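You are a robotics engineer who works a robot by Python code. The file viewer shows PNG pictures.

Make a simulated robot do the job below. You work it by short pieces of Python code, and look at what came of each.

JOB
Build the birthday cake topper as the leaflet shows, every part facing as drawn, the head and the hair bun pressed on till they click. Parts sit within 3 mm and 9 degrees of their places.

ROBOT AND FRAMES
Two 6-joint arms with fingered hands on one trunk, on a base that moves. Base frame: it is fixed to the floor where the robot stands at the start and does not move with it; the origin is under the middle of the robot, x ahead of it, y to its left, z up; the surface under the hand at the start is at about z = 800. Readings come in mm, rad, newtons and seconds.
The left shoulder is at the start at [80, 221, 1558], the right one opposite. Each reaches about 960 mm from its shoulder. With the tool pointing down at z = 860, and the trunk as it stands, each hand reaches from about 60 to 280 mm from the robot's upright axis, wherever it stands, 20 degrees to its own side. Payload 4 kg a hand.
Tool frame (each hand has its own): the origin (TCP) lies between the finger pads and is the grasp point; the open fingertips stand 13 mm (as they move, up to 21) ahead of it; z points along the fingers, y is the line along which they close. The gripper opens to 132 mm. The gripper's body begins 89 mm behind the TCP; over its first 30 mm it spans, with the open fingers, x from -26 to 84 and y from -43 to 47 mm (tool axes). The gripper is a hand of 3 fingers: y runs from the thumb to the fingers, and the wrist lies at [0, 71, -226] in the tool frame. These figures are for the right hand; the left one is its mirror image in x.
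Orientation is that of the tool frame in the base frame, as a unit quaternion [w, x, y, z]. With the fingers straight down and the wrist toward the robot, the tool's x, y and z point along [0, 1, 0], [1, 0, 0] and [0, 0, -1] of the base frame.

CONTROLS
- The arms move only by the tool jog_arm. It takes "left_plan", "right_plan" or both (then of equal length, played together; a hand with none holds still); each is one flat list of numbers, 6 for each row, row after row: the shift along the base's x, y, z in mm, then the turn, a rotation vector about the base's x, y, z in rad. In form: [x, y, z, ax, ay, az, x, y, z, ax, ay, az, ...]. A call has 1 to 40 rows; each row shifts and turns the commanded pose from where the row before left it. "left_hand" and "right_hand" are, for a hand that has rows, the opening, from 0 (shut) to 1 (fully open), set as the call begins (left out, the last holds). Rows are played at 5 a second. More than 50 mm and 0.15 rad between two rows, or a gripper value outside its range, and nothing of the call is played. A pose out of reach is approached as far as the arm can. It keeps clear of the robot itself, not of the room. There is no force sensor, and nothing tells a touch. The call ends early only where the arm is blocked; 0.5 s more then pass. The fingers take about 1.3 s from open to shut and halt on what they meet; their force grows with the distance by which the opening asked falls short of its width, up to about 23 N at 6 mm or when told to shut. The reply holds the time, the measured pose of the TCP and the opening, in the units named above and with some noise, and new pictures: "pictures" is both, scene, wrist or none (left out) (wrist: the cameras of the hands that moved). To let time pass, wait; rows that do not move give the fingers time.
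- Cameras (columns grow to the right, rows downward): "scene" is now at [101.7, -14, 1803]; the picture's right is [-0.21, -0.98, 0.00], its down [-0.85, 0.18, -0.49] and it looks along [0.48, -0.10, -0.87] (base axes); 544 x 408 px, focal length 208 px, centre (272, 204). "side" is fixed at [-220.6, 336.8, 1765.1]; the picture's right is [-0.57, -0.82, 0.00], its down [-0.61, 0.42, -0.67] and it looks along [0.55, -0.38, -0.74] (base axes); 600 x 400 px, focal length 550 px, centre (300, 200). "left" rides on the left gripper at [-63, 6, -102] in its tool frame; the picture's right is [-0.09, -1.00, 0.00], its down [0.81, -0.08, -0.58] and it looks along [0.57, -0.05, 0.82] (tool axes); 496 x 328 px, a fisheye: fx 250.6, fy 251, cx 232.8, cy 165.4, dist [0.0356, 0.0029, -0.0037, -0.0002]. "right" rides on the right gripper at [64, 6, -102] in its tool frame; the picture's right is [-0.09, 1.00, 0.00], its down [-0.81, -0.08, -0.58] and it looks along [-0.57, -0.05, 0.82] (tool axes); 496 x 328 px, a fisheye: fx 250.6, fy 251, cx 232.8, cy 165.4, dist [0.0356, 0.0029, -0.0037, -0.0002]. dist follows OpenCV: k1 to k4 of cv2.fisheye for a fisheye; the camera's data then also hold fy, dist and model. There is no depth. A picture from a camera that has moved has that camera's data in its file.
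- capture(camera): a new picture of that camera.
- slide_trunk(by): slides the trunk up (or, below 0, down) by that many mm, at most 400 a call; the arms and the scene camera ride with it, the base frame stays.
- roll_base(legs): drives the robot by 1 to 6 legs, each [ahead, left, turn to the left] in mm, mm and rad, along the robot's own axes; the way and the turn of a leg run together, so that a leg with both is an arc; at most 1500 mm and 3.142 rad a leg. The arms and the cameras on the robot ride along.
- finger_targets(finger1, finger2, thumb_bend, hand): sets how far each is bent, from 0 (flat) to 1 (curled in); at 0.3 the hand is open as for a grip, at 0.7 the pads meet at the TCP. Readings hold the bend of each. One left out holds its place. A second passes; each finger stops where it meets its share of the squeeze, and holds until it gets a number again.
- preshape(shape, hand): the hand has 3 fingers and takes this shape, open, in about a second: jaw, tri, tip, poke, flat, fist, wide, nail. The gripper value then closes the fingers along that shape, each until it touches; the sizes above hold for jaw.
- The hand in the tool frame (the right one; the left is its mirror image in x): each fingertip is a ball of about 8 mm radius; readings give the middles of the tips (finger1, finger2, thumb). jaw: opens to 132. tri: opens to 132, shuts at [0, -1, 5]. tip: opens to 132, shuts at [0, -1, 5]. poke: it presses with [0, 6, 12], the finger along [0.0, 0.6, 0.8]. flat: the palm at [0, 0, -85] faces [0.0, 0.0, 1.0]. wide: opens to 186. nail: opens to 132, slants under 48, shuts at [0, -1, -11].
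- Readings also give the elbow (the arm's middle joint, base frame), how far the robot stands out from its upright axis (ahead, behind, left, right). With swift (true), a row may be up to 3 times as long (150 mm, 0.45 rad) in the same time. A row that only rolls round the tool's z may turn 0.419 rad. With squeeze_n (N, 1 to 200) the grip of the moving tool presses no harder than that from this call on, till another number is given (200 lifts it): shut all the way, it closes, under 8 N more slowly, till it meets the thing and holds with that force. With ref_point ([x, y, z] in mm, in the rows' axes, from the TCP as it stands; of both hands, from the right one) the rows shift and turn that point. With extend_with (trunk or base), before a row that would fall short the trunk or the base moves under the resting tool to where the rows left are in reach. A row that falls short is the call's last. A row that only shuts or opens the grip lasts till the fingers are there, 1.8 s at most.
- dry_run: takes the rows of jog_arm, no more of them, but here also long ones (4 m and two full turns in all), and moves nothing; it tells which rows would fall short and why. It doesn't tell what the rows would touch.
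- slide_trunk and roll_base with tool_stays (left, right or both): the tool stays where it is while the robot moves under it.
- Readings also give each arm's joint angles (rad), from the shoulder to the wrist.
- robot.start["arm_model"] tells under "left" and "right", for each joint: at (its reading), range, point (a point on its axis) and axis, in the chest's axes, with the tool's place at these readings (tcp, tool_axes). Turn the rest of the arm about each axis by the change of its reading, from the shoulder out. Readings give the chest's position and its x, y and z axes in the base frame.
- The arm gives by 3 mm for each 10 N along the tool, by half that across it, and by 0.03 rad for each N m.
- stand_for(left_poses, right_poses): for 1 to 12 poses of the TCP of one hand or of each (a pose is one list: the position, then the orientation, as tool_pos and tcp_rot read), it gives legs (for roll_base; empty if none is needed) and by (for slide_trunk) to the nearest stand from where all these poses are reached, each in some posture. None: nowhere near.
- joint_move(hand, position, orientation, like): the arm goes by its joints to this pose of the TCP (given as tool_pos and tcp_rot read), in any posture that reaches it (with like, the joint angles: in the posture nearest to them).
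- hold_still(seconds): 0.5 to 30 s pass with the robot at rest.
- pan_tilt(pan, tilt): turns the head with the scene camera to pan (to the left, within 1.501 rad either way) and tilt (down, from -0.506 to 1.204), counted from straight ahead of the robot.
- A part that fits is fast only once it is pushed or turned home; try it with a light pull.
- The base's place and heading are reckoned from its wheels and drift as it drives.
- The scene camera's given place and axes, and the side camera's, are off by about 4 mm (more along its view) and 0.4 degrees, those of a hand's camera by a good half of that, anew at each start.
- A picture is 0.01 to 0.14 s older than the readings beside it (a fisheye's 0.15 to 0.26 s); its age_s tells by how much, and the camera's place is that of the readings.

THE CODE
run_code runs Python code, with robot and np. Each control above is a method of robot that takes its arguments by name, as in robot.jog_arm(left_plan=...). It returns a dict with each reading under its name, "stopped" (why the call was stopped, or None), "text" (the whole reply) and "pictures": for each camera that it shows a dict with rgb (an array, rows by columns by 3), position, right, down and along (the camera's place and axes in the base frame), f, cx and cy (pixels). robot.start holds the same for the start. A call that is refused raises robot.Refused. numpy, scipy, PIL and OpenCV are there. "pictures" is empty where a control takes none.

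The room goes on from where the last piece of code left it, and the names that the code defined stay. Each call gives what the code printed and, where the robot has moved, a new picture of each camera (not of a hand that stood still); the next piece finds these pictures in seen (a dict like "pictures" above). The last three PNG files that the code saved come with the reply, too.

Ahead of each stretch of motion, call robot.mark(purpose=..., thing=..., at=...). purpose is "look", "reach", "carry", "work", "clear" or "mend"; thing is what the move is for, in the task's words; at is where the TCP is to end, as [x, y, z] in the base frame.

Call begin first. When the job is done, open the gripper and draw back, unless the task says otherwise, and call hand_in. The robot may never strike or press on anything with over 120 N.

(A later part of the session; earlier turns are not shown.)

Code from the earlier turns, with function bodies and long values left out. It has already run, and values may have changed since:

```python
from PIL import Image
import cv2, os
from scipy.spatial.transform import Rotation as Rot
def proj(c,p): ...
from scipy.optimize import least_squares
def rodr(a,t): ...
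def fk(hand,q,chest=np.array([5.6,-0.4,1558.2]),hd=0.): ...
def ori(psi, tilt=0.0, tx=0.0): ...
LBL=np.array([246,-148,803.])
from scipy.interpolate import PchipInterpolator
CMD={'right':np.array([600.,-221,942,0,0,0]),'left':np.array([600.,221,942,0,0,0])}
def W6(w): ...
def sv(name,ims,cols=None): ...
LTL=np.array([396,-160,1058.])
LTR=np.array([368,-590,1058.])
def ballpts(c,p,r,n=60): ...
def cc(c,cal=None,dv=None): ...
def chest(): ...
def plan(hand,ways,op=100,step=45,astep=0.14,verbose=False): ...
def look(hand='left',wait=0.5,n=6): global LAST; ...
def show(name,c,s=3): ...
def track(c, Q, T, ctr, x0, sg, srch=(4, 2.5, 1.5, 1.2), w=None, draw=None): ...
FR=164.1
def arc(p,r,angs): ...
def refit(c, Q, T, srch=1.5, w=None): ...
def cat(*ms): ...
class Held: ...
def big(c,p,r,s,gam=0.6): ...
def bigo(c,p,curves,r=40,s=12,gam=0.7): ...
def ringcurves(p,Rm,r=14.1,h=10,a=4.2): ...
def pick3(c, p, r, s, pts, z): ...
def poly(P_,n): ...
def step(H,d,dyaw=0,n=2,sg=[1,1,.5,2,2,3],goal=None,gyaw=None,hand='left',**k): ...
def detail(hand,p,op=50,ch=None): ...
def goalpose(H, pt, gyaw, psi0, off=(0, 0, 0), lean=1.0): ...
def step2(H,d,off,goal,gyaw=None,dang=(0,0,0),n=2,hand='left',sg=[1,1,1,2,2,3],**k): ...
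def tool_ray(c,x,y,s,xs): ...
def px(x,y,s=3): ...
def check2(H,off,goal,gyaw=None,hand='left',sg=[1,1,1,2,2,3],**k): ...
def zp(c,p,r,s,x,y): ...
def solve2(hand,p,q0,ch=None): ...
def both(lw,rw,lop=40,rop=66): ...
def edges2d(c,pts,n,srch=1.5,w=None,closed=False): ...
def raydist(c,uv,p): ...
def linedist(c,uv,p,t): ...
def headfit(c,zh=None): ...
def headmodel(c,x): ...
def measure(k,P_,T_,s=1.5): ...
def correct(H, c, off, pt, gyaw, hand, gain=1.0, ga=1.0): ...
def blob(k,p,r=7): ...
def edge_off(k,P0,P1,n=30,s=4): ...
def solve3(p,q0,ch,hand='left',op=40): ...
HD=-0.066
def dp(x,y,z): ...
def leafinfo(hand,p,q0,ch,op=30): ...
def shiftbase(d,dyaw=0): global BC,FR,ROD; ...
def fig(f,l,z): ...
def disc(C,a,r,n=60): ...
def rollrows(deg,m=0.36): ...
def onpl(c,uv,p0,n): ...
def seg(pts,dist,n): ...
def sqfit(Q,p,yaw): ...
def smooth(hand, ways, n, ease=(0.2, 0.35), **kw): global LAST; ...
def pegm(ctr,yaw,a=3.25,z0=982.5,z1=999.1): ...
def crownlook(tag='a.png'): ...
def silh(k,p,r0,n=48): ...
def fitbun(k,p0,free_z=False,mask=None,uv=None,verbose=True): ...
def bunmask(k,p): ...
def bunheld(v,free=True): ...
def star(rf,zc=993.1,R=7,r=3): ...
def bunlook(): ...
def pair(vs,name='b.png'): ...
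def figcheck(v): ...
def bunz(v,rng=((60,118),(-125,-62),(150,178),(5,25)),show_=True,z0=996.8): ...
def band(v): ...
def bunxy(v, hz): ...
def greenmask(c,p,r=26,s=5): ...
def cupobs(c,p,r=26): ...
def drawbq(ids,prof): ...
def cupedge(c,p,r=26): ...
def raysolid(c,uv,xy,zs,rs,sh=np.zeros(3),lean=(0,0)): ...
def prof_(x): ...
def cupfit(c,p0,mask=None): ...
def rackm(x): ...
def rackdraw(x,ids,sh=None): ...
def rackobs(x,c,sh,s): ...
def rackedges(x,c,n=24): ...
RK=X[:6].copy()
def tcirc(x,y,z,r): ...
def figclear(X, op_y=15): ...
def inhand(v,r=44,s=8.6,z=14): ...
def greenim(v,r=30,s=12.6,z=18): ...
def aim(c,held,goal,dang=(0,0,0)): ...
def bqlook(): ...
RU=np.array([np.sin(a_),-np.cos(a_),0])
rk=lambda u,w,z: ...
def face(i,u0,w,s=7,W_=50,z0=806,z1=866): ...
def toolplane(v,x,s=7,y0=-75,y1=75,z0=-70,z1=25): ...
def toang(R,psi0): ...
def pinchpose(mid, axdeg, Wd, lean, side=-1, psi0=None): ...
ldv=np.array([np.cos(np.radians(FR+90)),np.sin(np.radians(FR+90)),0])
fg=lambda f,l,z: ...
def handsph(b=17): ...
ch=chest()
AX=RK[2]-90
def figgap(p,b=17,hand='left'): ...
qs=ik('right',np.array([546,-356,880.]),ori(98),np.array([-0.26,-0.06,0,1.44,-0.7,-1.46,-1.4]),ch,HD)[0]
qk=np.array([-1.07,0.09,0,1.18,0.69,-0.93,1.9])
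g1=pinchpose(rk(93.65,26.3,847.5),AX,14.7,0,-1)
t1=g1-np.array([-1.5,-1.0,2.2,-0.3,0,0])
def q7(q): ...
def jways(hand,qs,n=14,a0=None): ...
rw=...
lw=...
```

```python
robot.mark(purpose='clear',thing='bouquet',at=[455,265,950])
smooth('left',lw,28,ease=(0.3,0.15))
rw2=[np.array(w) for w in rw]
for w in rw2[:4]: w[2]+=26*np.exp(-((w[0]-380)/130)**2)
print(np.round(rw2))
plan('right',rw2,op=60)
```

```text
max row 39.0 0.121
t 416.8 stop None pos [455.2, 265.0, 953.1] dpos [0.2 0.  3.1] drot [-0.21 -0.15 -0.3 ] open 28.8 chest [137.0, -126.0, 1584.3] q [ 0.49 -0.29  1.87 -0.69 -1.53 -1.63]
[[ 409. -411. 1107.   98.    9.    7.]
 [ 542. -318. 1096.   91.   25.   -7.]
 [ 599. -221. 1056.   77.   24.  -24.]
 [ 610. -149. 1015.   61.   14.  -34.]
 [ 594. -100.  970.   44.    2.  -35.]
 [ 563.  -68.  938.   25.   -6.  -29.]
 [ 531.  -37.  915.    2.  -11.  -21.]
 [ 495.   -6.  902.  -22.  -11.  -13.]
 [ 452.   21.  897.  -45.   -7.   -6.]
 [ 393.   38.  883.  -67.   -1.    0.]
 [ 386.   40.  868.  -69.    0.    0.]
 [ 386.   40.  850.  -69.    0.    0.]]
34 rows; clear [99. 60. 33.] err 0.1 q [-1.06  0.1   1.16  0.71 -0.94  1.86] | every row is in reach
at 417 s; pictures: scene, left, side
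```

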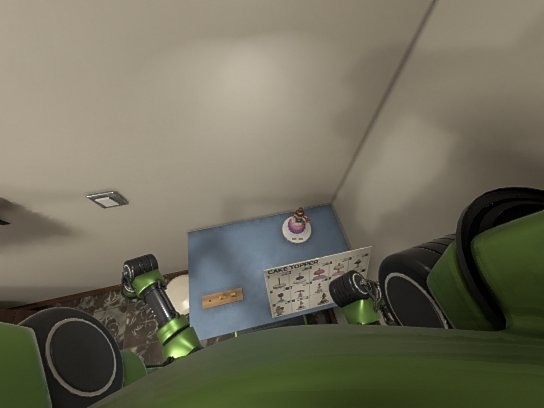

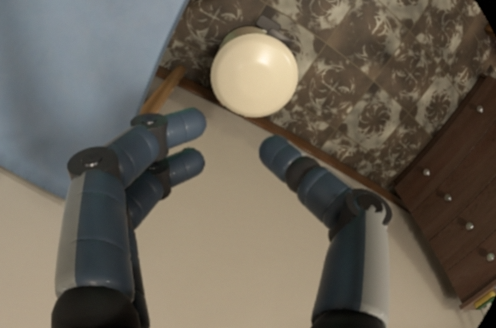

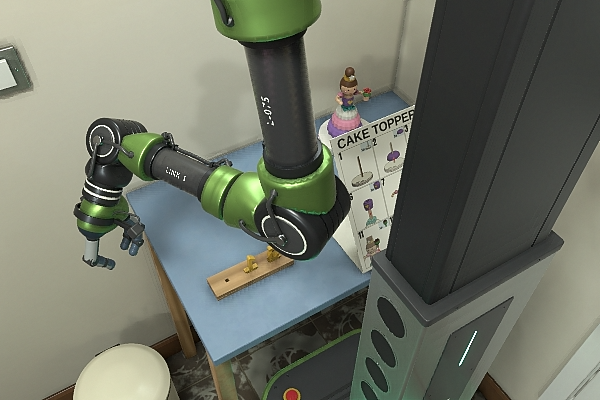

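```python
def pinch2(mid,axdeg,D,lean=0,beta=0):
    # mid: midway between the two ball centres, D apart; the finger is higher than the thumb by the angle beta
    al=np.degrees(np.arcsin(12.1/D));ps=axdeg+al;e=np.array([np.cos(np.radians(axdeg)),np.sin(np.radians(axdeg)),0]);n=np.cross(e,[0,0,1])
    R=rodr(e,-np.radians(lean))@rodr(n,np.radians(beta))@ori(ps);return np.r_[np.array(mid)-R@[-6.05,-0.3,4.2],toang(R,ps)],D*np.cos(np.radians(al))/2
# outlines in (s,z): s along the pinch axis from the bar's middle, z as in the rack
def caps(a,b,r=3.5,n=14):
    a,b=np.array(a,float),np.array(b,float);t=np.linspace(0,2*np.pi,16)[:,None];return np.vstack([a+(b-a)*k+r*np.c_[np.cos(t),np.sin(t)] for k in np.linspace(0,1,n)])
N1=np.vstack([caps((-.5,822),(-.5,853.5)),caps((-.5,853.5),(7.2,847.5))])
N5=np.vstack([caps((-8.8,853.5),(7.2,853.5)),caps((7.2,853.5),(7.2,841.5))]+[caps((-0.8+9.5*np.cos(t),833+10*np.sin(t)),(0,0),n=1) for t in np.radians(np.arange(60,330,15))])
def numpts(N,O,e):
    n=np.cross(e,[0,0,1]);return np.vstack([O+N[:,:1]*e+np.c_[0*N,N[:,1]]+w*n for w in(-5,-2.5,0,2.5,5)])
def digits(b,bf=None):
    P=[]
    for x,bb in((-12.1,b),(12.1,b if bf is None else bf)):
        P+=[(x,bb+16.5*t,4.6-14*t,7.6+0.4*t) for t in np.linspace(0,1,6)]+[(x+dx,bb+1+11*t,12.5-9.5*t,2) for t in np.linspace(0,1,4) for dx in(-3,3)]+[(x+dx,bb+16.5,-9.4,7.5) for dx in(-2,2)]+[(x,bb+16.5+13*t,-9.4-30*t,9) for t in(.3,.6,1)]
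    P+=[(0,-b-31*t,3.5-43*t,7.6+2*t) for t in np.linspace(0,1,12)]+[(dx,-b-3-7*t,11.5-9*t,2) for t in np.linspace(0,1,4) for dx in(-3,3)]
    return np.array(P)
def gapto(p,b,Np,bf=None):
    H_=digits(b,bf);P=np.array(p[:3])+H_[:,:3]@ori(*p[3:]).T;return round(float((np.linalg.norm(P[:,None]-Np[None],axis=2)-H_[:,3:]).min()),1)
def pin(which,beta):
    # ball centres in (s,z) for a pinch slanted by beta
    if which=='1':
        g=np.radians(beta);F=np.array([7.2+10.6*np.cos(g),847.5+10.6*np.sin(g)]);ts=-4-7.1;T=np.array([ts,F[1]-(F[0]-ts)*np.tan(g)])
    else:
        g=least_squares(lambda g:np.arctan2(10.6*np.sin(g),8+10.6*np.cos(g))-np.radians(beta),[0.1]).x[0];F=np.array([7.2+10.6*np.cos(g),853.5+10.6*np.sin(g)]);T=np.array([-8.8-10.6*np.cos(g),853.5-10.6*np.sin(g)])
    return (F+T)/2,np.linalg.norm(F-T)
O1=rk(90.3,26.3,0);O5=rk(145.3,26.3,0);S1=fg(72,-17,3.6);S5=fg(72,17,3.6);ES=-ldv
for beta in (0,6,10):
    m,D=pin('1',beta);g,b=pinch2(O1+m[0]*RU+[0,0,m[1]],AX,D,0,beta);p,_=pinch2(S1+m[0]*ES+[0,0,m[1]],FR-90,D,0,beta)
    print('1 beta',beta,'b',round(b,1),'gap to 5 in rack',[gapto(g,b+d,numpts(N5,O5,RU)) for d in(0,3,6,9)],'fig',figgap(p,b+6,'right'),figgap(p+[0,0,22,0,0,0],b,'right'));solve3(g,qk,ch,'right',30);solve3(p,qs,ch,'right',30)
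for beta,lean in ((0,2),(5,3),(7,4),(10,5)):
    m,D=pin('5',beta);g,b=pinch2(O5+m[0]*RU+[0,0,m[1]],AX,D,lean,beta);p,_=pinch2(S5+m[0]*ES+[0,0,m[1]],FR-90,D,lean,beta)
    print('5 beta',beta,'b',round(b,1),'gap to 1 at 0,3,6 mm up',[[gapto(p+[0,0,h,0,0,0],b+d,numpts(N1,S1,ES)) for h in(0,3,6)] for d in(0,3)],'fig',figgap(p,b+6,'right'),figgap(p+[0,0,4,0,0,0],b+6,'right'));solve3(g,qk,ch,'right',30);solve3(p,qs,ch,'right',30)
```

```text
1 beta 0 b 13.1 gap to 5 in rack [3.5, 1.4, -0.1, -1.0] fig (16.0, 23, 0) (16.8, 23, 0)
[384.  39. 852. -69.   0.   0.] e 0 m 0.8 0 [273. 179.  48.] [-1.07  0.09  1.17  0.7  -0.94  1.88]
[ 546. -354.  855.   99.    0.    0.] e 0 m 0.61 5 [129. 169.  30.] [-0.27 -0.04  1.34 -0.71 -1.4  -1.36]
1 beta 6 b 13.2 gap to 5 in rack [6.3, 4.5, 3.2, 1.9] fig (8.1, 23, 4) (13.3, 23, 4)
[384.  40. 851. -69.   2.  -5.] e 0 m 0.77 3 [273. 185.  62.] [-1.09  0.15  1.12  0.6  -0.99  1.99]
[ 546. -354.  855.   99.    2.   -5.] e 0 m 0.69 5 [132. 169.  30.] [-0.2  -0.07  1.39 -0.62 -1.32 -1.41]
1 beta 10 b 13.3 gap to 5 in rack [8.3, 6.7, 5.1, 3.2] fig (4.1, 23, 4) (7.8, 23, 4)
[384.  40. 851. -70.   4.  -9.] e 0 m 0.71 3 [273. 190.  71.] [-1.11  0.2   1.06  0.54 -1.02  2.05]
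[ 546. -355.  854.   98.    4.   -9.] e 0 m 0.74 5 [134. 169.  30.] [-0.16 -0.09  1.41 -0.56 -1.27 -1.45]
5 beta 0 b 17.6 gap to 1 at 0,3,6 mm up [[-1.3, 0.1, 2.2], [-3.0, -1.3, 0.3]] fig (6.0, 23, 4) (7.2, 23, 4)
[381. -12. 857. -75.   2.   1.] e 0 m 0.88 0 [267. 166.  13.] [-0.99 -0.04  1.34  0.7  -0.97  1.93]
[ 536. -390.  861.   93.    2.    1.] e 0 m 0.61 5 [142. 147.  29.] [-0.18 -0.09  1.4  -0.72 -1.39 -1.34]
5 beta 5 b 17.5 gap to 1 at 0,3,6 mm up [[0.1, 2.0, 3.8], [-1.4, 0.1, 2.2]] fig (10.3, 23, 4) (11.1, 23, 4)
[381. -12. 857. -75.   4.  -4.] e 0 m 0.86 0 [265. 171.  27.] [-1.01  0.01  1.3   0.63 -1.03  2.02]
[ 536. -390.  861.   93.    4.   -4.] e 0 m 0.69 5 [146. 143.  30.] [-0.12 -0.12  1.45 -0.66 -1.32 -1.38]
5 beta 7 b 17.5 gap to 1 at 0,3,6 mm up [[0.8, 2.5, 4.6], [-0.5, 0.9, 2.6]] fig (13.3, 23, 4) (14.0, 23, 4)
[381. -12. 857. -75.   6.  -5.] e 0 m 0.86 0 [264. 173.  33.] [-1.01  0.03  1.28  0.61 -1.06  2.04]
[ 535. -391.  861.   93.    6.   -5.] e 0 m 0.73 5 [149. 142.  28.] [-0.1  -0.14  1.47 -0.63 -1.28 -1.39]
5 beta 10 b 17.4 gap to 1 at 0,3,6 mm up [[2.0, 3.5, 5.7], [0.1, 2.0, 3.4]] fig (16.0, 24, 4) (16.6, 24, 4)
[381. -11. 857. -75.   8.  -8.] e 0 m 0.85 0 [262. 177.  41.] [-1.02  0.07  1.24  0.58 -1.1   2.08]
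[ 535. -391.  860.   93.    8.   -8.] e 0 m 0.78 5 [152. 140.  27.] [-0.07 -0.16  1.49 -0.59 -1.22 -1.41]
at 417 s; pictures: none, as the robot has not moved
```

```python
m,D=pin('1',7);g1,b1=pinch2(O1+m[0]*RU+[0,0,m[1]],AX,D,2,7);print(g1,b1)
OFR=np.array([-1.5,-1.0,2.2,-0.3,0,0]);t1=g1-OFR
ways=rw2[:8]+[[448,23,899,-47,-4,-8],[398,39,889,-66,2,-6],t1+[0,0,22,0,0,0]]
if plan('right',ways,op=50):
    robot.mark(purpose='reach',thing='numeral 1',at=[float(x) for x in g1[:3]])
    smooth('right',ways,40,ease=(0.08,0.16),right_hand=0.16)
    J0=look('right',0.6,10);c=cc(J0);show('b.png',J0,3)
    def numcurves(N,O,e,W=5):
        n=np.cross(e,[0,0,1]);d=np.linalg.norm(N[:,None]-N[None],axis=2);keep=np.ones(len(N),bool)
        bar=poly(np.array([[-15,815.5,0],[15,815.5,0],[15,819.5,0],[-15,819.5,0],[-15,815.5,0]]),50)[0][:,:2]
        return [O+M[:,:1]*e+np.c_[0*M,M[:,1]]+w*n for M in(OUT[N is N5],bar) for w in(-W,W)]
    def outline(N):
        im=np.zeros((700,400),np.uint8);k=16
        for i in range(0,len(N),k): cv2.fillPoly(im,[np.round((N[i:i+k]-[-20,800])*10).astype(np.int32)],255)
        im=cv2.morphologyEx(im,cv2.MORPH_CLOSE,np.ones((9,9)));C=max(cv2.findContours(im,0,1)[0],key=len)[:,0]/10+[-20,800];return C[::12]
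    OUT={False:outline(N1),True:outline(N5)}
    cu=numcurves(N1,O1,RU)
    Image.fromarray(bigo(c,O1+[0,0,838],list(zip(cu,[(255,0,0),(0,0,255),(255,0,0),(0,0,255)])),r=55,s=8)).save('a.png')
```

```text
[384.19  39.71 850.72 -69.3    4.73  -5.54] 13.198127989722547
33 rows; clear [99. 60. 33.] err 0.1 q [-1.07  0.15  1.17  0.6  -1.08  2.02] | every row is in reach
max row 40.3 0.125
t 425.9 stop None pos [382.4, 40.0, 873.0] dpos [-3.29 -0.71  2.48] drot [-0.44 -0.17  0.04] open 21.6 chest [138.5, -125.2, 1584.3] q [-1.09  0.14  1.21  0.58 -1.09  2.04]
look [381.62  40.19 872.94] d [-4.07 -0.52  2.43] drot [-0.44 -0.22  0.06] open 21.6 tips [[11.8, 19.0, 5.3], [-11.5, 19.4, 5.1], [-0.5, -19.9, 4.3]] chest z 1584.3
at 426 s; pictures: scene, right, side, b.png, a.png
```

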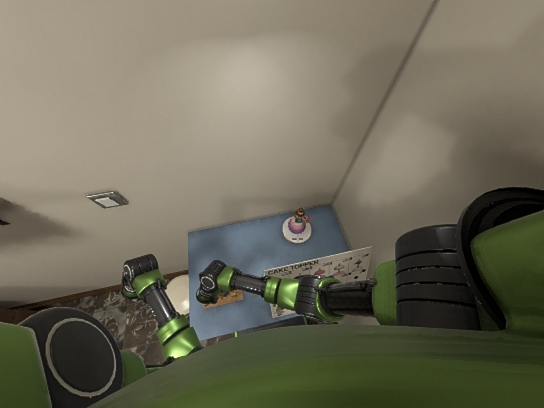

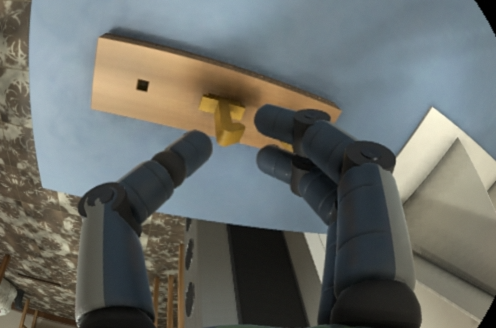

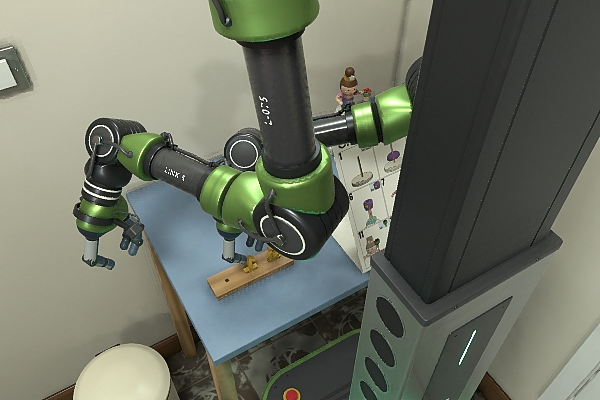

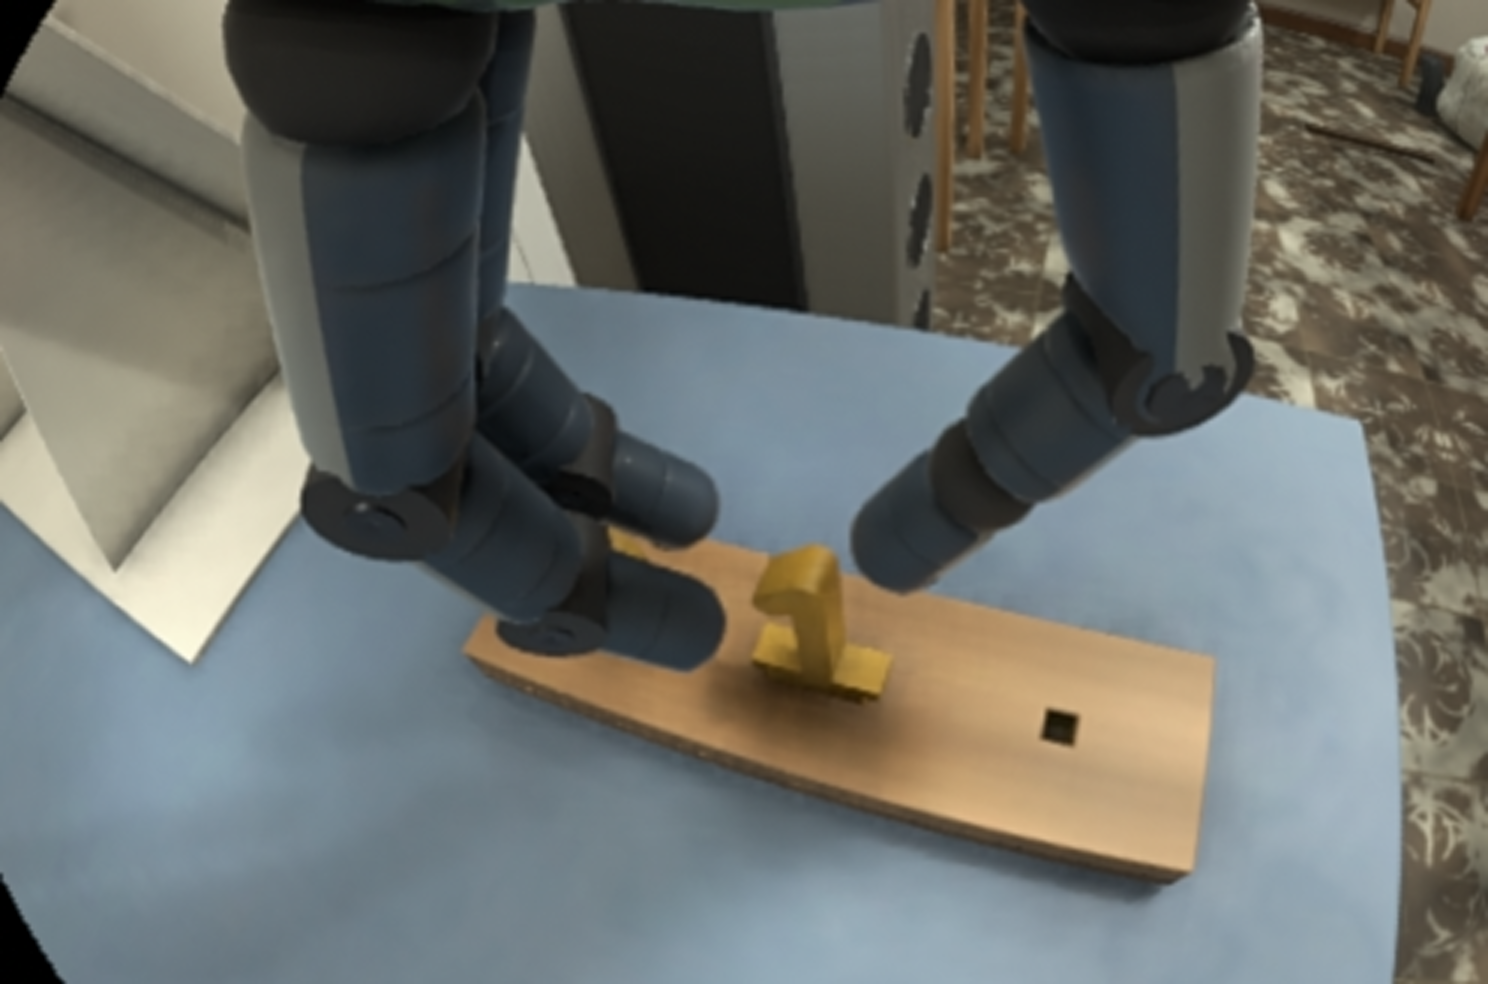

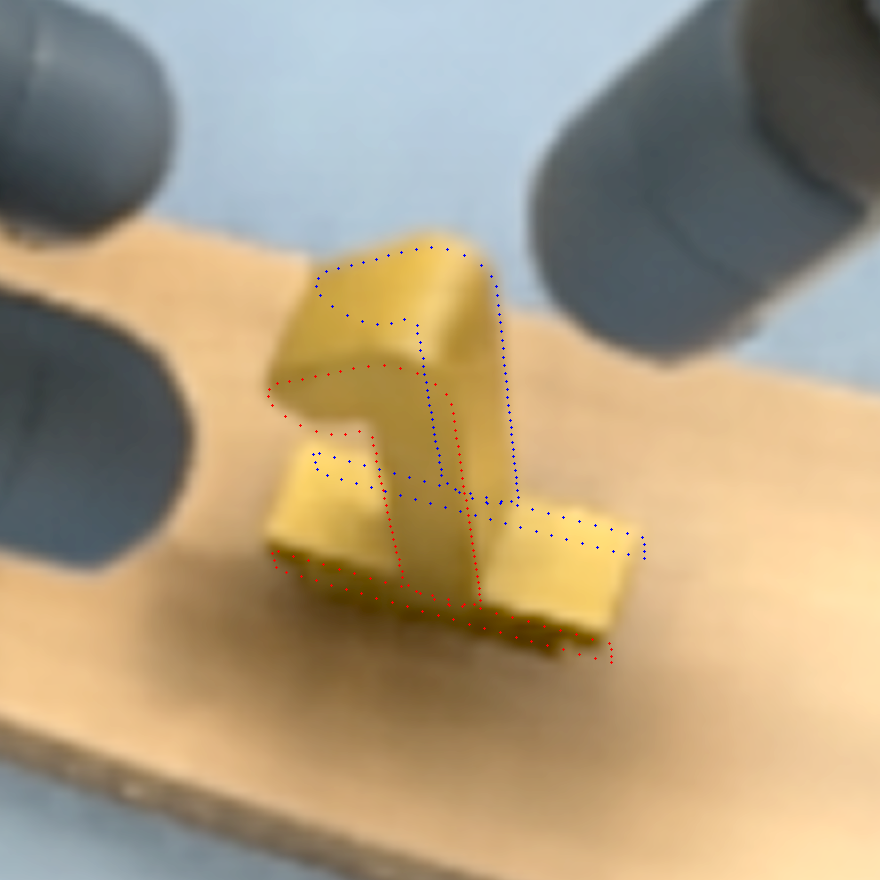

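```python
def rackloc(v):
    v['dv']=np.zeros(6);c=cc(v);sh=np.zeros(3)
    for s in (3,2,1.4):
        k,tgt,n=rackobs(RK,c,sh,s);Q=rackedges(RK,c)[0]
        r=least_squares(lambda sh:np.r_[((proj(c,Q-sh)-tgt)*n).sum(1)[k]/0.6,sh/1.0],sh,loss='cauchy');sh=r.x
    v['dv']=np.r_[sh,0,0,0];c=cc(v);print('rack shift',sh,'n',k.sum(),'mad',round(np.median(np.abs(r.fun[:-3]))*.6,2),'tcp',c['tcp']);return c
def lseg(O,e,pts,w,n):
    nn=np.cross(e,[0,0,1]);P=np.array(pts,float);w=np.broadcast_to(w,len(P));return poly(O+P[:,:1]*e+np.c_[0*P[:,:2],P[:,1]]+w[:,None]*nn,n)
# w=-5 is the front face (toward this camera)
def model1(O,e):
    return cat(lseg(O,e,[(8.6,850.7),(2.2,855.8)],5,6),lseg(O,e,[(-4,851),(-4,823)],5,10),lseg(O,e,[(3,840),(3,822)],-5,8),lseg(O,e,[(10.6,847.5),(10.6,847.5)],[-3.5,3.5],4),
               lseg(O,e,[(-13.5,819.5),(-5.5,819.5)],-5,6),lseg(O,e,[(4.5,819.5),(13.5,819.5)],-5,6),lseg(O,e,[(-13.5,819.5),(-8,819.5)],5,5),lseg(O,e,[(-15,819.5),(-15,819.5)],[-3.8,3.8],6),lseg(O,e,[(15,819.5),(15,819.5)],[-3.8,3.8],5),
               lseg(O,e,[(8,850.9),(2.2,855.8)],-5,5),lseg(O,e,[(0.5,857),(-1.5,856.9)],5,2),lseg(O,e,[(9.5,845),(7.2,844),(5.3,844.6)],-5,4))
c=rackloc(J0);Q1,T1=model1(O1,RU);dr=[50];x=track(c,Q1,T1,O1+[0,0,815],np.zeros(6),[1,1,0.5,1.5,1.5,2],draw=dr)
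dr2=[50];x_=track(c,Q1,T1,O1+[0,0,815],np.zeros(6),[1,1,0.01,.01,.01,.01],draw=dr2)
sv('a.png',[dr[1],dr2[1]])
```

```text
rack shift [ 0.69  0.63 -0.63] n 48 mad 0.13 tcp [382.31  40.82 872.32]
track [ 0.   -0.1  -0.02 -0.7   0.03  0.01] sd [0.2  0.13 0.42 0.33 0.31 0.46] n 67 / 67 mad px 0.187
track [ 0.03  0.07 -0.   -0.    0.   -0.  ] sd [0.07 0.09 0.01 0.01 0.01 0.01] n 67 / 67 mad px 0.251
at 426 s; pictures: a.png
```

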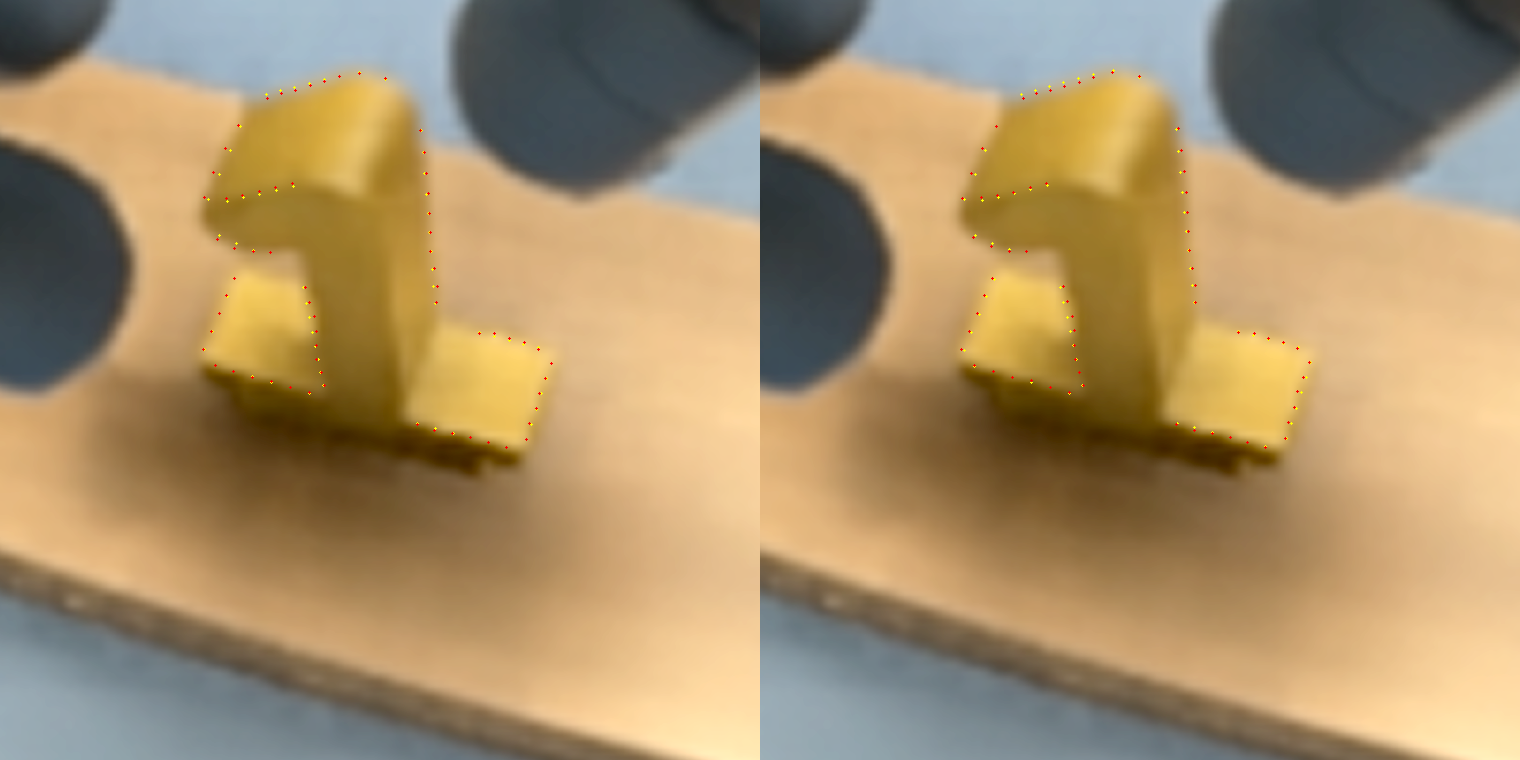

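```python
c=cc(J0);d=g1[:3]+[0,0.3,0]-c['tcp'];print(d)
smooth('right',[CMD['right']+[d[0]*.8,d[1]*.8,d[2]*.35,0,0,0],CMD['right']+[*d,0,0,0]],6,ease=(0.2,0.5),squeeze_n=12)
J1=look('right',0.6,10);c=rackloc(J1)
def padsat(c,v,O,e):
    n=np.cross(e,[0,0,1])
    for nm,t in zip(('near finger','far finger','thumb'),v['read']['right_fingertips']):
        p=c['tcp']+c['Rt']@t-O;print(nm,'s %.1f w %.1f z %.1f'%(p@e,p@n,p[2]))
padsat(c,J1,O1,RU);print('wanted',m,D)
dr=[50];x=track(c,Q1,T1,O1+[0,0,815],np.zeros(6),[1,1,0.5,1.5,1.5,2],draw=dr)
sv('a.png',[dr[1],bigo(c,O1+[0,0,845],[(ballpts(c,c['tcp']+c['Rt']@t,7.4),(0,255,0)) for t in J1['read']['right_fingertips']],r=66,s=5.75)])
```

```text
[  1.88  -0.81 -21.6 ]
max row 4.8 0.0
t 427.9 stop None pos [384.6, 39.3, 852.8] dpos [-2.97 -0.61  3.88] drot [-0.44 -0.17  0.04] open 21.6 chest [138.5, -125.2, 1584.3] q [-1.09  0.16  1.11  0.6  -1.03  1.99]
look [384.2   39.13 852.3 ] d [-3.38 -0.78  3.38] drot [-0.4  -0.2   0.05] open 21.6 tips [[11.8, 19.0, 5.3], [-11.5, 19.4, 5.1], [-0.5, -19.9, 4.3]] chest z 1584.3
rack shift [ 0.16  0.63 -0.34] n 42 mad 0.13 tcp [384.36  39.76 851.96]
near finger s 13.3 w -24.5 z 847.7
far finger s 23.4 w -3.6 z 849.9
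thumb s -16.6 w 3.1 z 845.7
wanted [  3.31 847.02] 29.03742980589692
track [ 0.03 -0.3  -0.12 -0.76 -0.23  0.11] sd [0.25 0.18 0.46 0.3  0.35 0.49] n 64 / 67 mad px 0.24
at 429 s; pictures: scene, right, side, a.png
```

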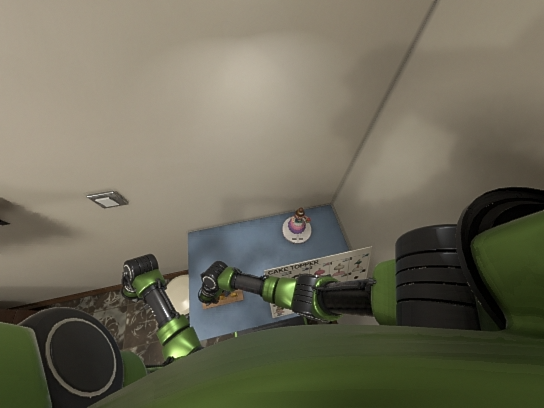

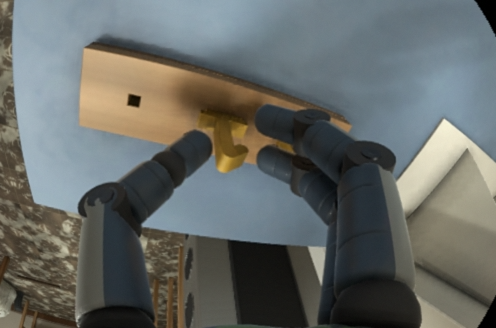

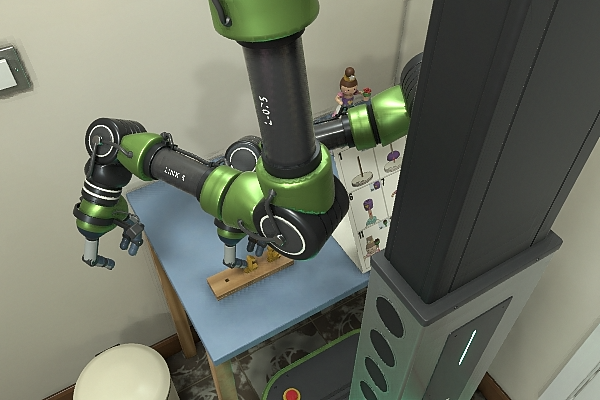

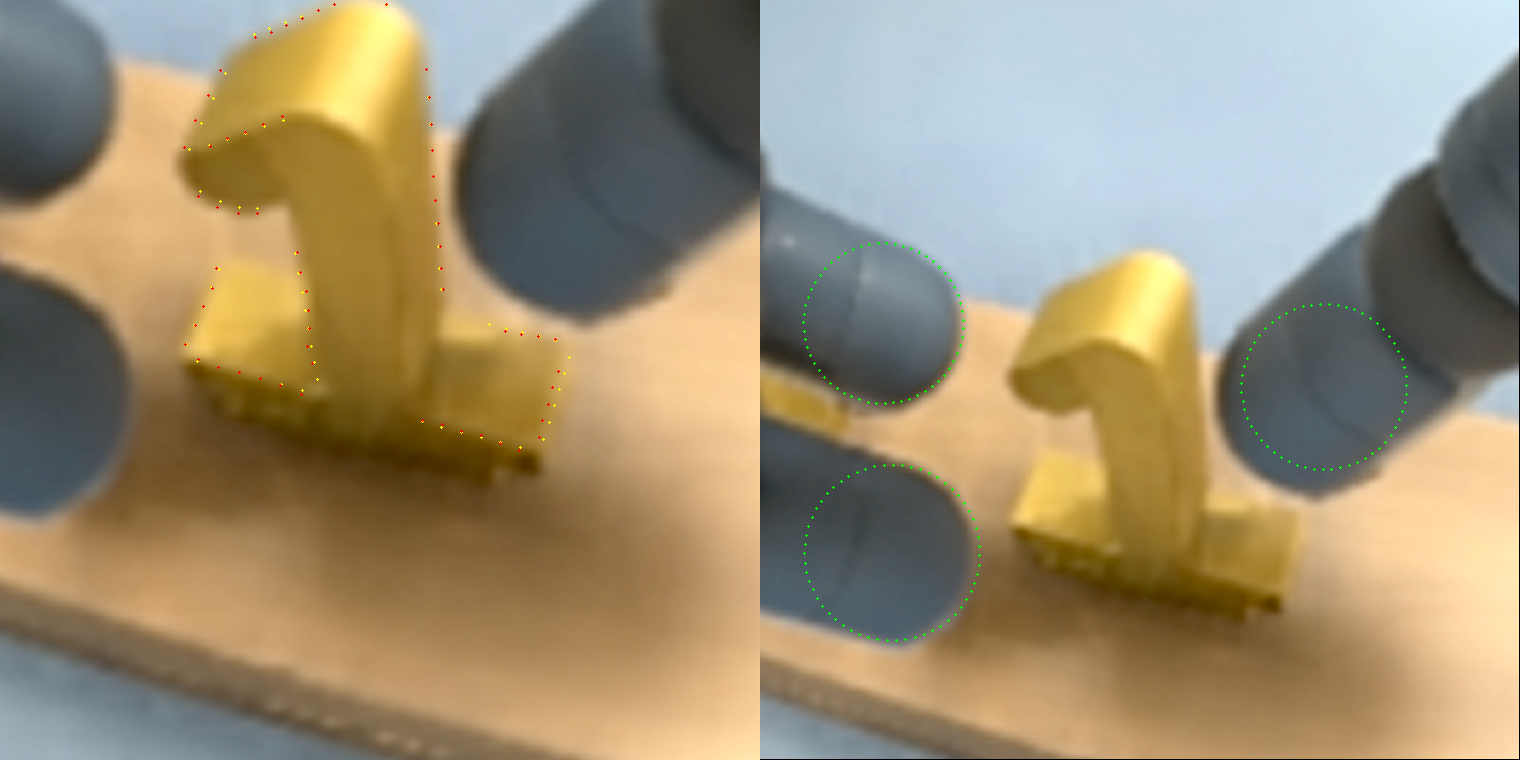

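```python
LAST=robot.finger_targets(finger2=0.78,thumb_bend=0.78,hand='right');print(LAST['clock'],LAST['stopped'],LAST['right_fingertips'],LAST['right_bend'],LAST['right_opening'])
J2=look('right',0.5,10);c=rackloc(J2);padsat(c,J2,O1,RU)
dr=[60];x=track(c,Q1,T1,O1+[0,0,828],np.zeros(6),[1,1,0.5,2,2,3],draw=dr)
sv('a.png',[dr[1],big(c,O1+[0,0,845],66,5.75)[::-1,::-1]])
```

```text
429.5 None [[11.8, 19.0, 5.3], [-11.9, 13.2, 3.5], [0.0, -8.5, 1.8]] [0.64, 0.67, 0.68] 15.5
look [384.14  39.07 852.36] d [-3.43 -0.84  3.44] drot [-0.41 -0.19  0.06] open 15.6 tips [[11.8, 19.0, 5.3], [-11.9, 13.2, 3.5], [0.0, -8.5, 1.8]] chest z 1584.3
rack shift [0.18 0.44 0.01] n 40 mad 0.1 tcp [384.32  39.51 852.36]
near finger s 13.6 w -24.5 z 848.1
far finger s 18.1 w -0.7 z 851.2
thumb s -6.6 w -2.2 z 849.7
track [ 1.41 -0.47  2.72  0.89  1.6  -0.87] sd [0.41 0.19 0.7  0.37 0.48 0.53] n 47 / 67 mad px 0.266
at 430 s; pictures: scene, right, side, a.png
```

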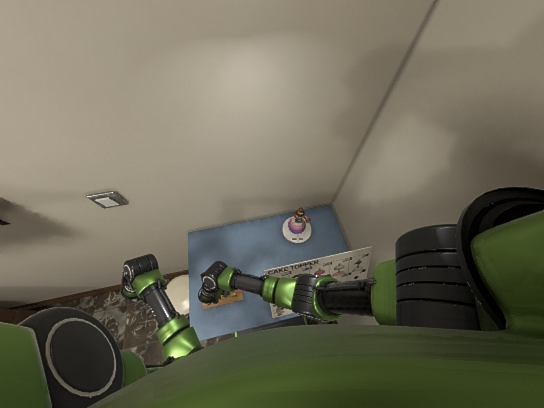

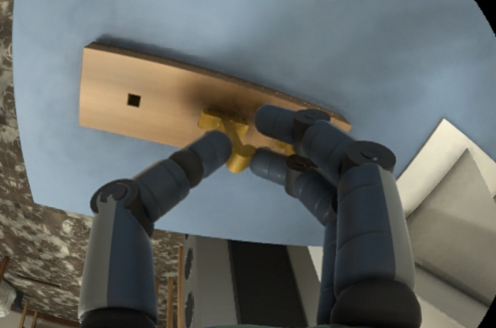

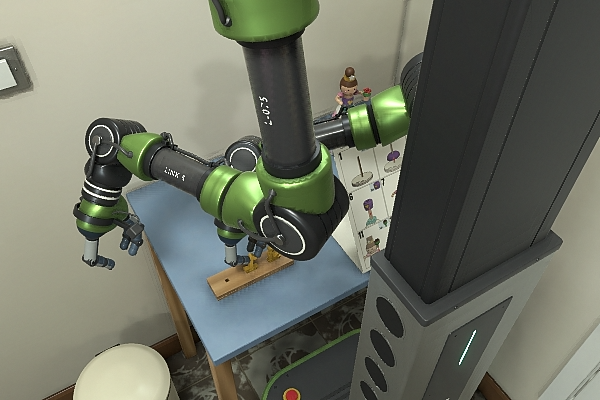

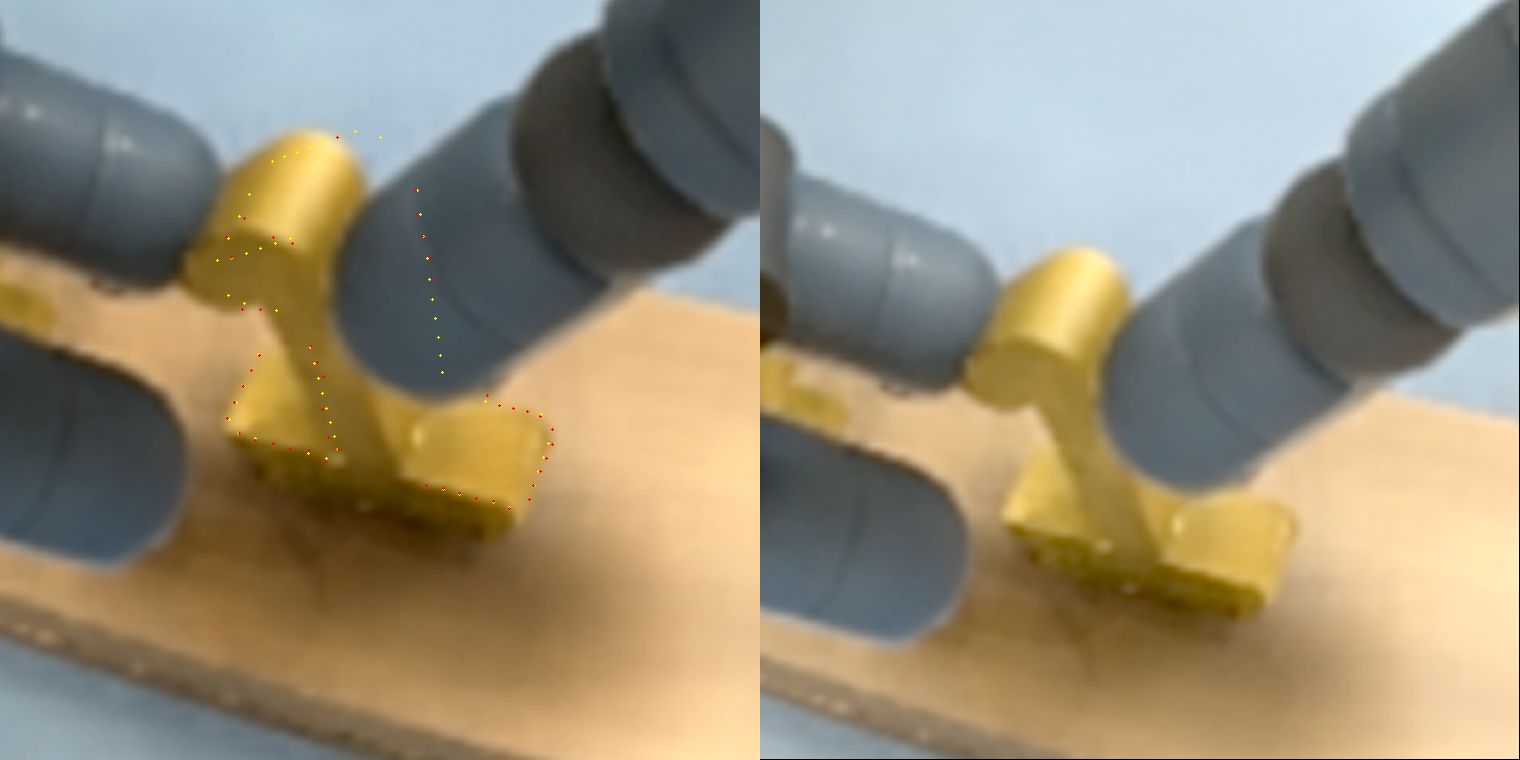

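```python
def model1h(O,e):
    return cat(lseg(O,e,[(7,852),(2.2,855.8)],5,5),lseg(O,e,[(3,841),(3,822)],-5,10),lseg(O,e,[(-4,830),(-4,821)],-5,4),
               lseg(O,e,[(-13.5,819.5),(-5.5,819.5)],-5,6),lseg(O,e,[(4.5,819.5),(13.5,819.5)],-5,6),lseg(O,e,[(-14,819.5),(-11,819.5)],5,3),lseg(O,e,[(-15,819.5),(-15,819.5)],[-3.8,3.8],6),lseg(O,e,[(15,819.5),(15,819.5)],[-3.8,3.8],5),
               lseg(O,e,[(8,850.9),(2.2,855.8),(-0.5,857),(-3,856)],-5,8),lseg(O,e,[(1.2,856.6),(-0.5,857),(-2.2,856.6),(-3.5,855.3)],5,4),lseg(O,e,[(10.4,848.5),(10.4,846.5),(9.5,845),(7.2,844),(5.3,844.6)],-5,6))
Q1h,T1h=model1h(O1,RU);c=cc(J2);dr=[60]
x=track(c,Q1h,T1h,O1+[0,0,828],np.array([0,-2,1,7,0,0]),[1,2,1.5,4,3,4],srch=(4,3,2,1.5,1.2),draw=dr)
Rx=Rot.from_rotvec(np.radians(x[3:])).as_matrix();ctr=O1+[0,0,828];nn=np.cross(RU,[0,0,1])
for nm,t in zip(('near finger','far finger','thumb'),J2['read']['right_fingertips']):
    p=Rx.T@(c['tcp']+c['Rt']@t-ctr-x[:3])+ctr-O1;print(nm,'in numeral frame s %.1f w %.1f z %.1f'%(p@RU,p@nn,p[2]))
sv('a.png',[dr[1],bigo(c,O1+[0,0,845],[(ballpts(c,c['tcp']+c['Rt']@t,7.4),(0,255,0)) for t in J2['read']['right_fingertips']],r=66,s=5.75)])
```

```text
track [ 1.11 -2.18  2.11  6.66  2.28 -2.99] sd [0.62 0.4  1.06 0.36 0.48 0.51] n 55 / 63 mad px 0.24
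near finger in numeral frame s 8.1 w -22.8 z 848.2
far finger in numeral frame s 13.5 w 0.9 z 850.8
thumb in numeral frame s -10.9 w 0.4 z 846.5
at 430 s; pictures: a.png
```

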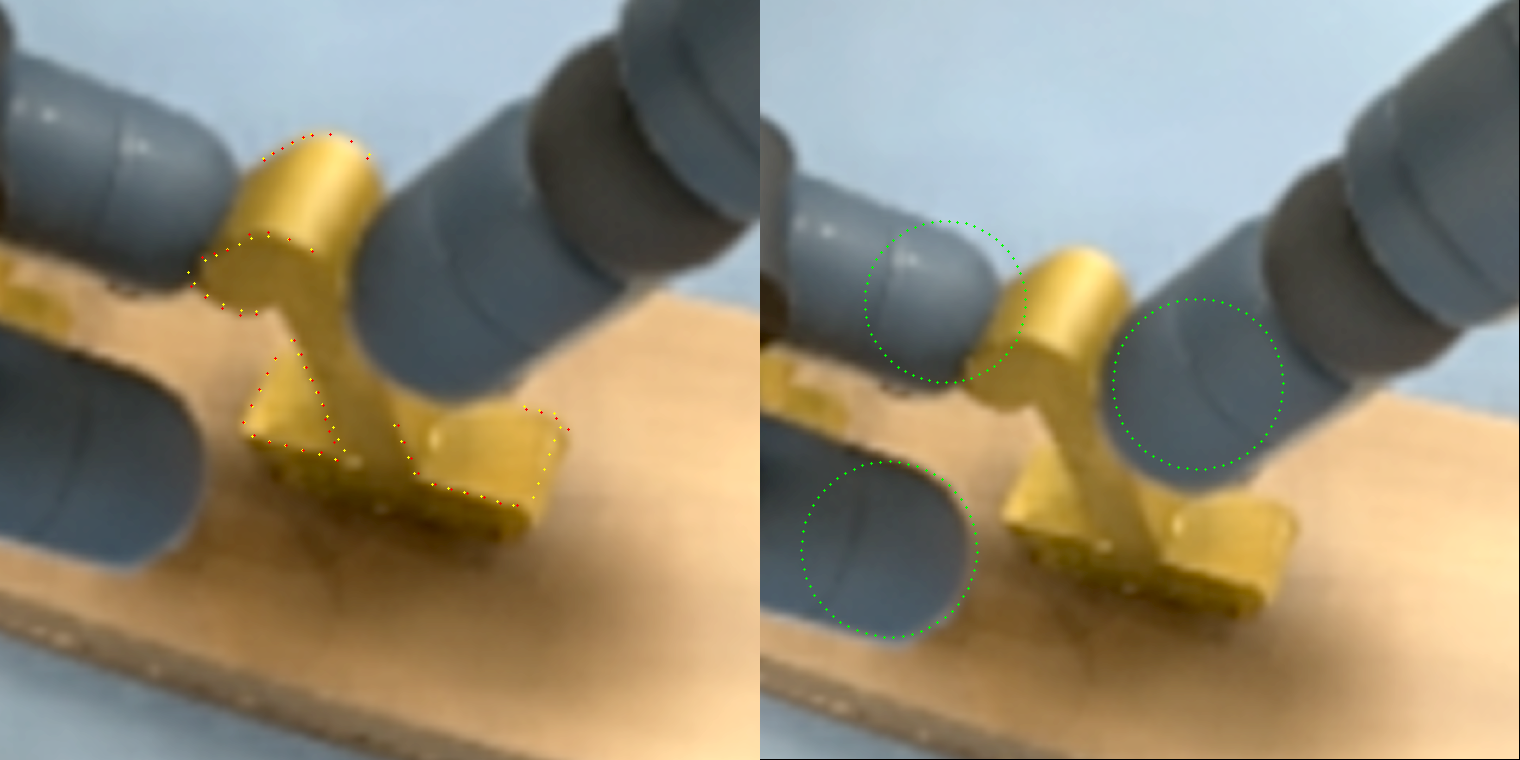

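```python
robot.mark(purpose='mend',thing='numeral 1',at=[384.3,39.5,852])
LAST=robot.finger_targets(finger2=0.65,thumb_bend=0.658,hand='right');print(LAST['clock'],LAST['stopped'],LAST['right_fingertips'],LAST['right_bend'],LAST['right_opening'])
J3=look('right',0.5,10);c=rackloc(J3);padsat(c,J3,O1,RU)
dr=[60];x=track(c,Q1h,T1h,O1+[0,0,828],np.zeros(6),[1,1.5,0.7,3,3,3],srch=(5,3,2,1.5,1.2),draw=dr)
sv('a.png',[dr[1],bigo(c,O1+[0,0,845],[(ballpts(c,c['tcp']+c['Rt']@t,7.4),(0,255,0)) for t in J3['read']['right_fingertips']],r=66,s=5.75)])
```

```text
431.2 None [[11.8, 19.0, 5.3], [-11.7, 17.8, 5.1], [-0.2, -18.5, 3.5]] [0.64, 0.65, 0.65] 22.9
look [384.19  39.08 852.25] d [-3.38 -0.83  3.33] drot [-0.4  -0.19  0.05] open 22.7 tips [[11.8, 19.0, 5.3], [-11.2, 16.3, 4.6], [-0.2, -18.5, 3.5]] chest z 1584.3
rack shift [ 0.13  0.55 -0.25] n 40 mad 0.13 tcp [384.33  39.63 852.01]
near finger s 13.5 w -24.5 z 847.8
far finger s 20.6 w -2.6 z 850.1
thumb s -15.5 w 2.3 z 846.6
track [ 0.29  0.04  0.98 -0.42  0.41  0.41] sd [0.44 0.21 0.76 0.4  0.42 0.51] n 61 / 63 mad px 0.296
at 432 s; pictures: scene, right, side, a.png
```

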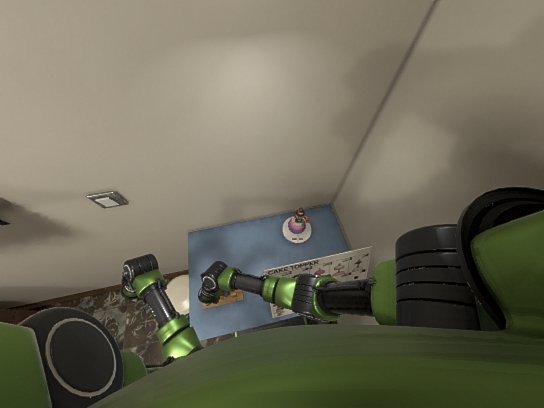

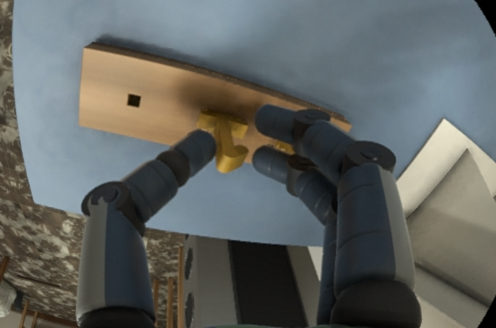

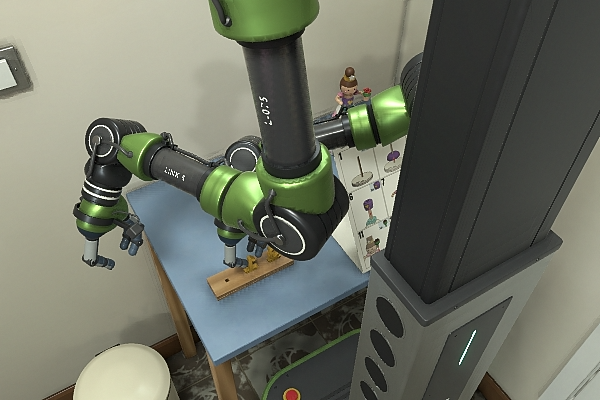

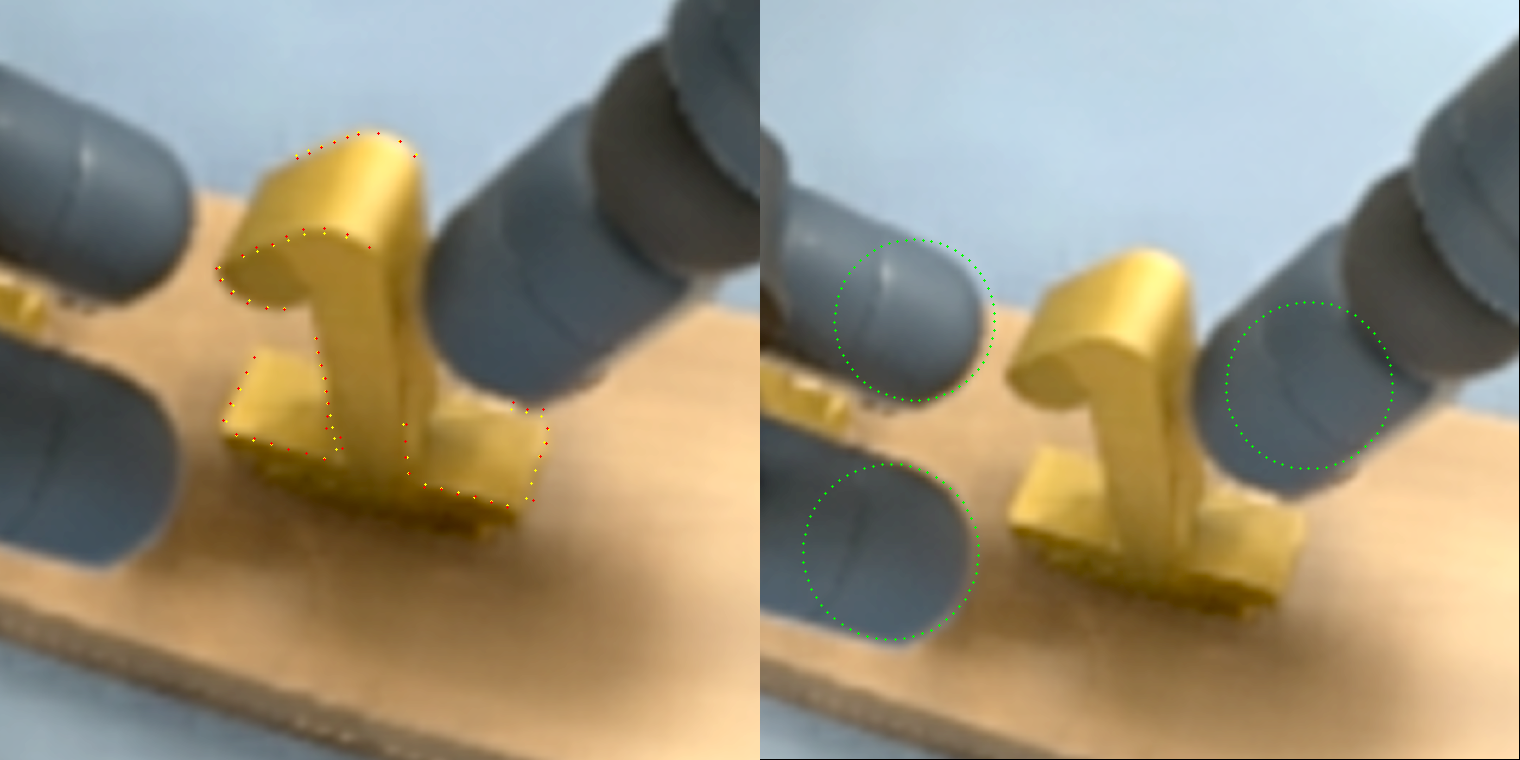

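```python
LAST=robot.finger_targets(finger2=0.78,thumb_bend=0.674,hand='right');print(LAST['clock'],LAST['stopped'],LAST['right_fingertips'],LAST['right_bend'],LAST['right_opening'])
J4=look('right',0.5,10);c=rackloc(J4);padsat(c,J4,O1,RU)
dr=[60];x=track(c,Q1h,T1h,O1+[0,0,828],np.zeros(6),[1,1.5,0.7,3,3,3],srch=(5,3,2,1.5,1.2),draw=dr)
sv('a.png',[dr[1],bigo(c,O1+[0,0,845],[(ballpts(c,c['tcp']+c['Rt']@t,7.4),(0,255,0)) for t in J4['read']['right_fingertips']],r=66,s=5.75)])
```

```text
432.8 None [[11.8, 19.0, 5.3], [-12.1, 10.0, 2.8], [0.3, -14.7, 4.7]] [0.64, 0.7, 0.68] 19.6
look [384.09  39.07 852.46] d [-3.48 -0.84  3.54] drot [-0.41 -0.19  0.05] open 19.0 tips [[11.8, 19.0, 5.3], [-12.8, 10.9, 3.3], [-0.1, -13.4, 4.1]] chest z 1584.4
rack shift [ 0.21  0.52 -0.14] n 41 mad 0.11 tcp [384.3   39.6  852.32]
near finger s 13.5 w -24.5 z 848.1
far finger s 16.3 w 1.2 z 851.2
thumb s -10.8 w 0.0 z 846.9
track [ 0.21 -0.85  0.32  1.19  0.53 -2.33] sd [0.3  0.14 0.51 0.4  0.32 0.5 ] n 61 / 63 mad px 0.193
at 433 s; pictures: scene, right, side, a.png
```

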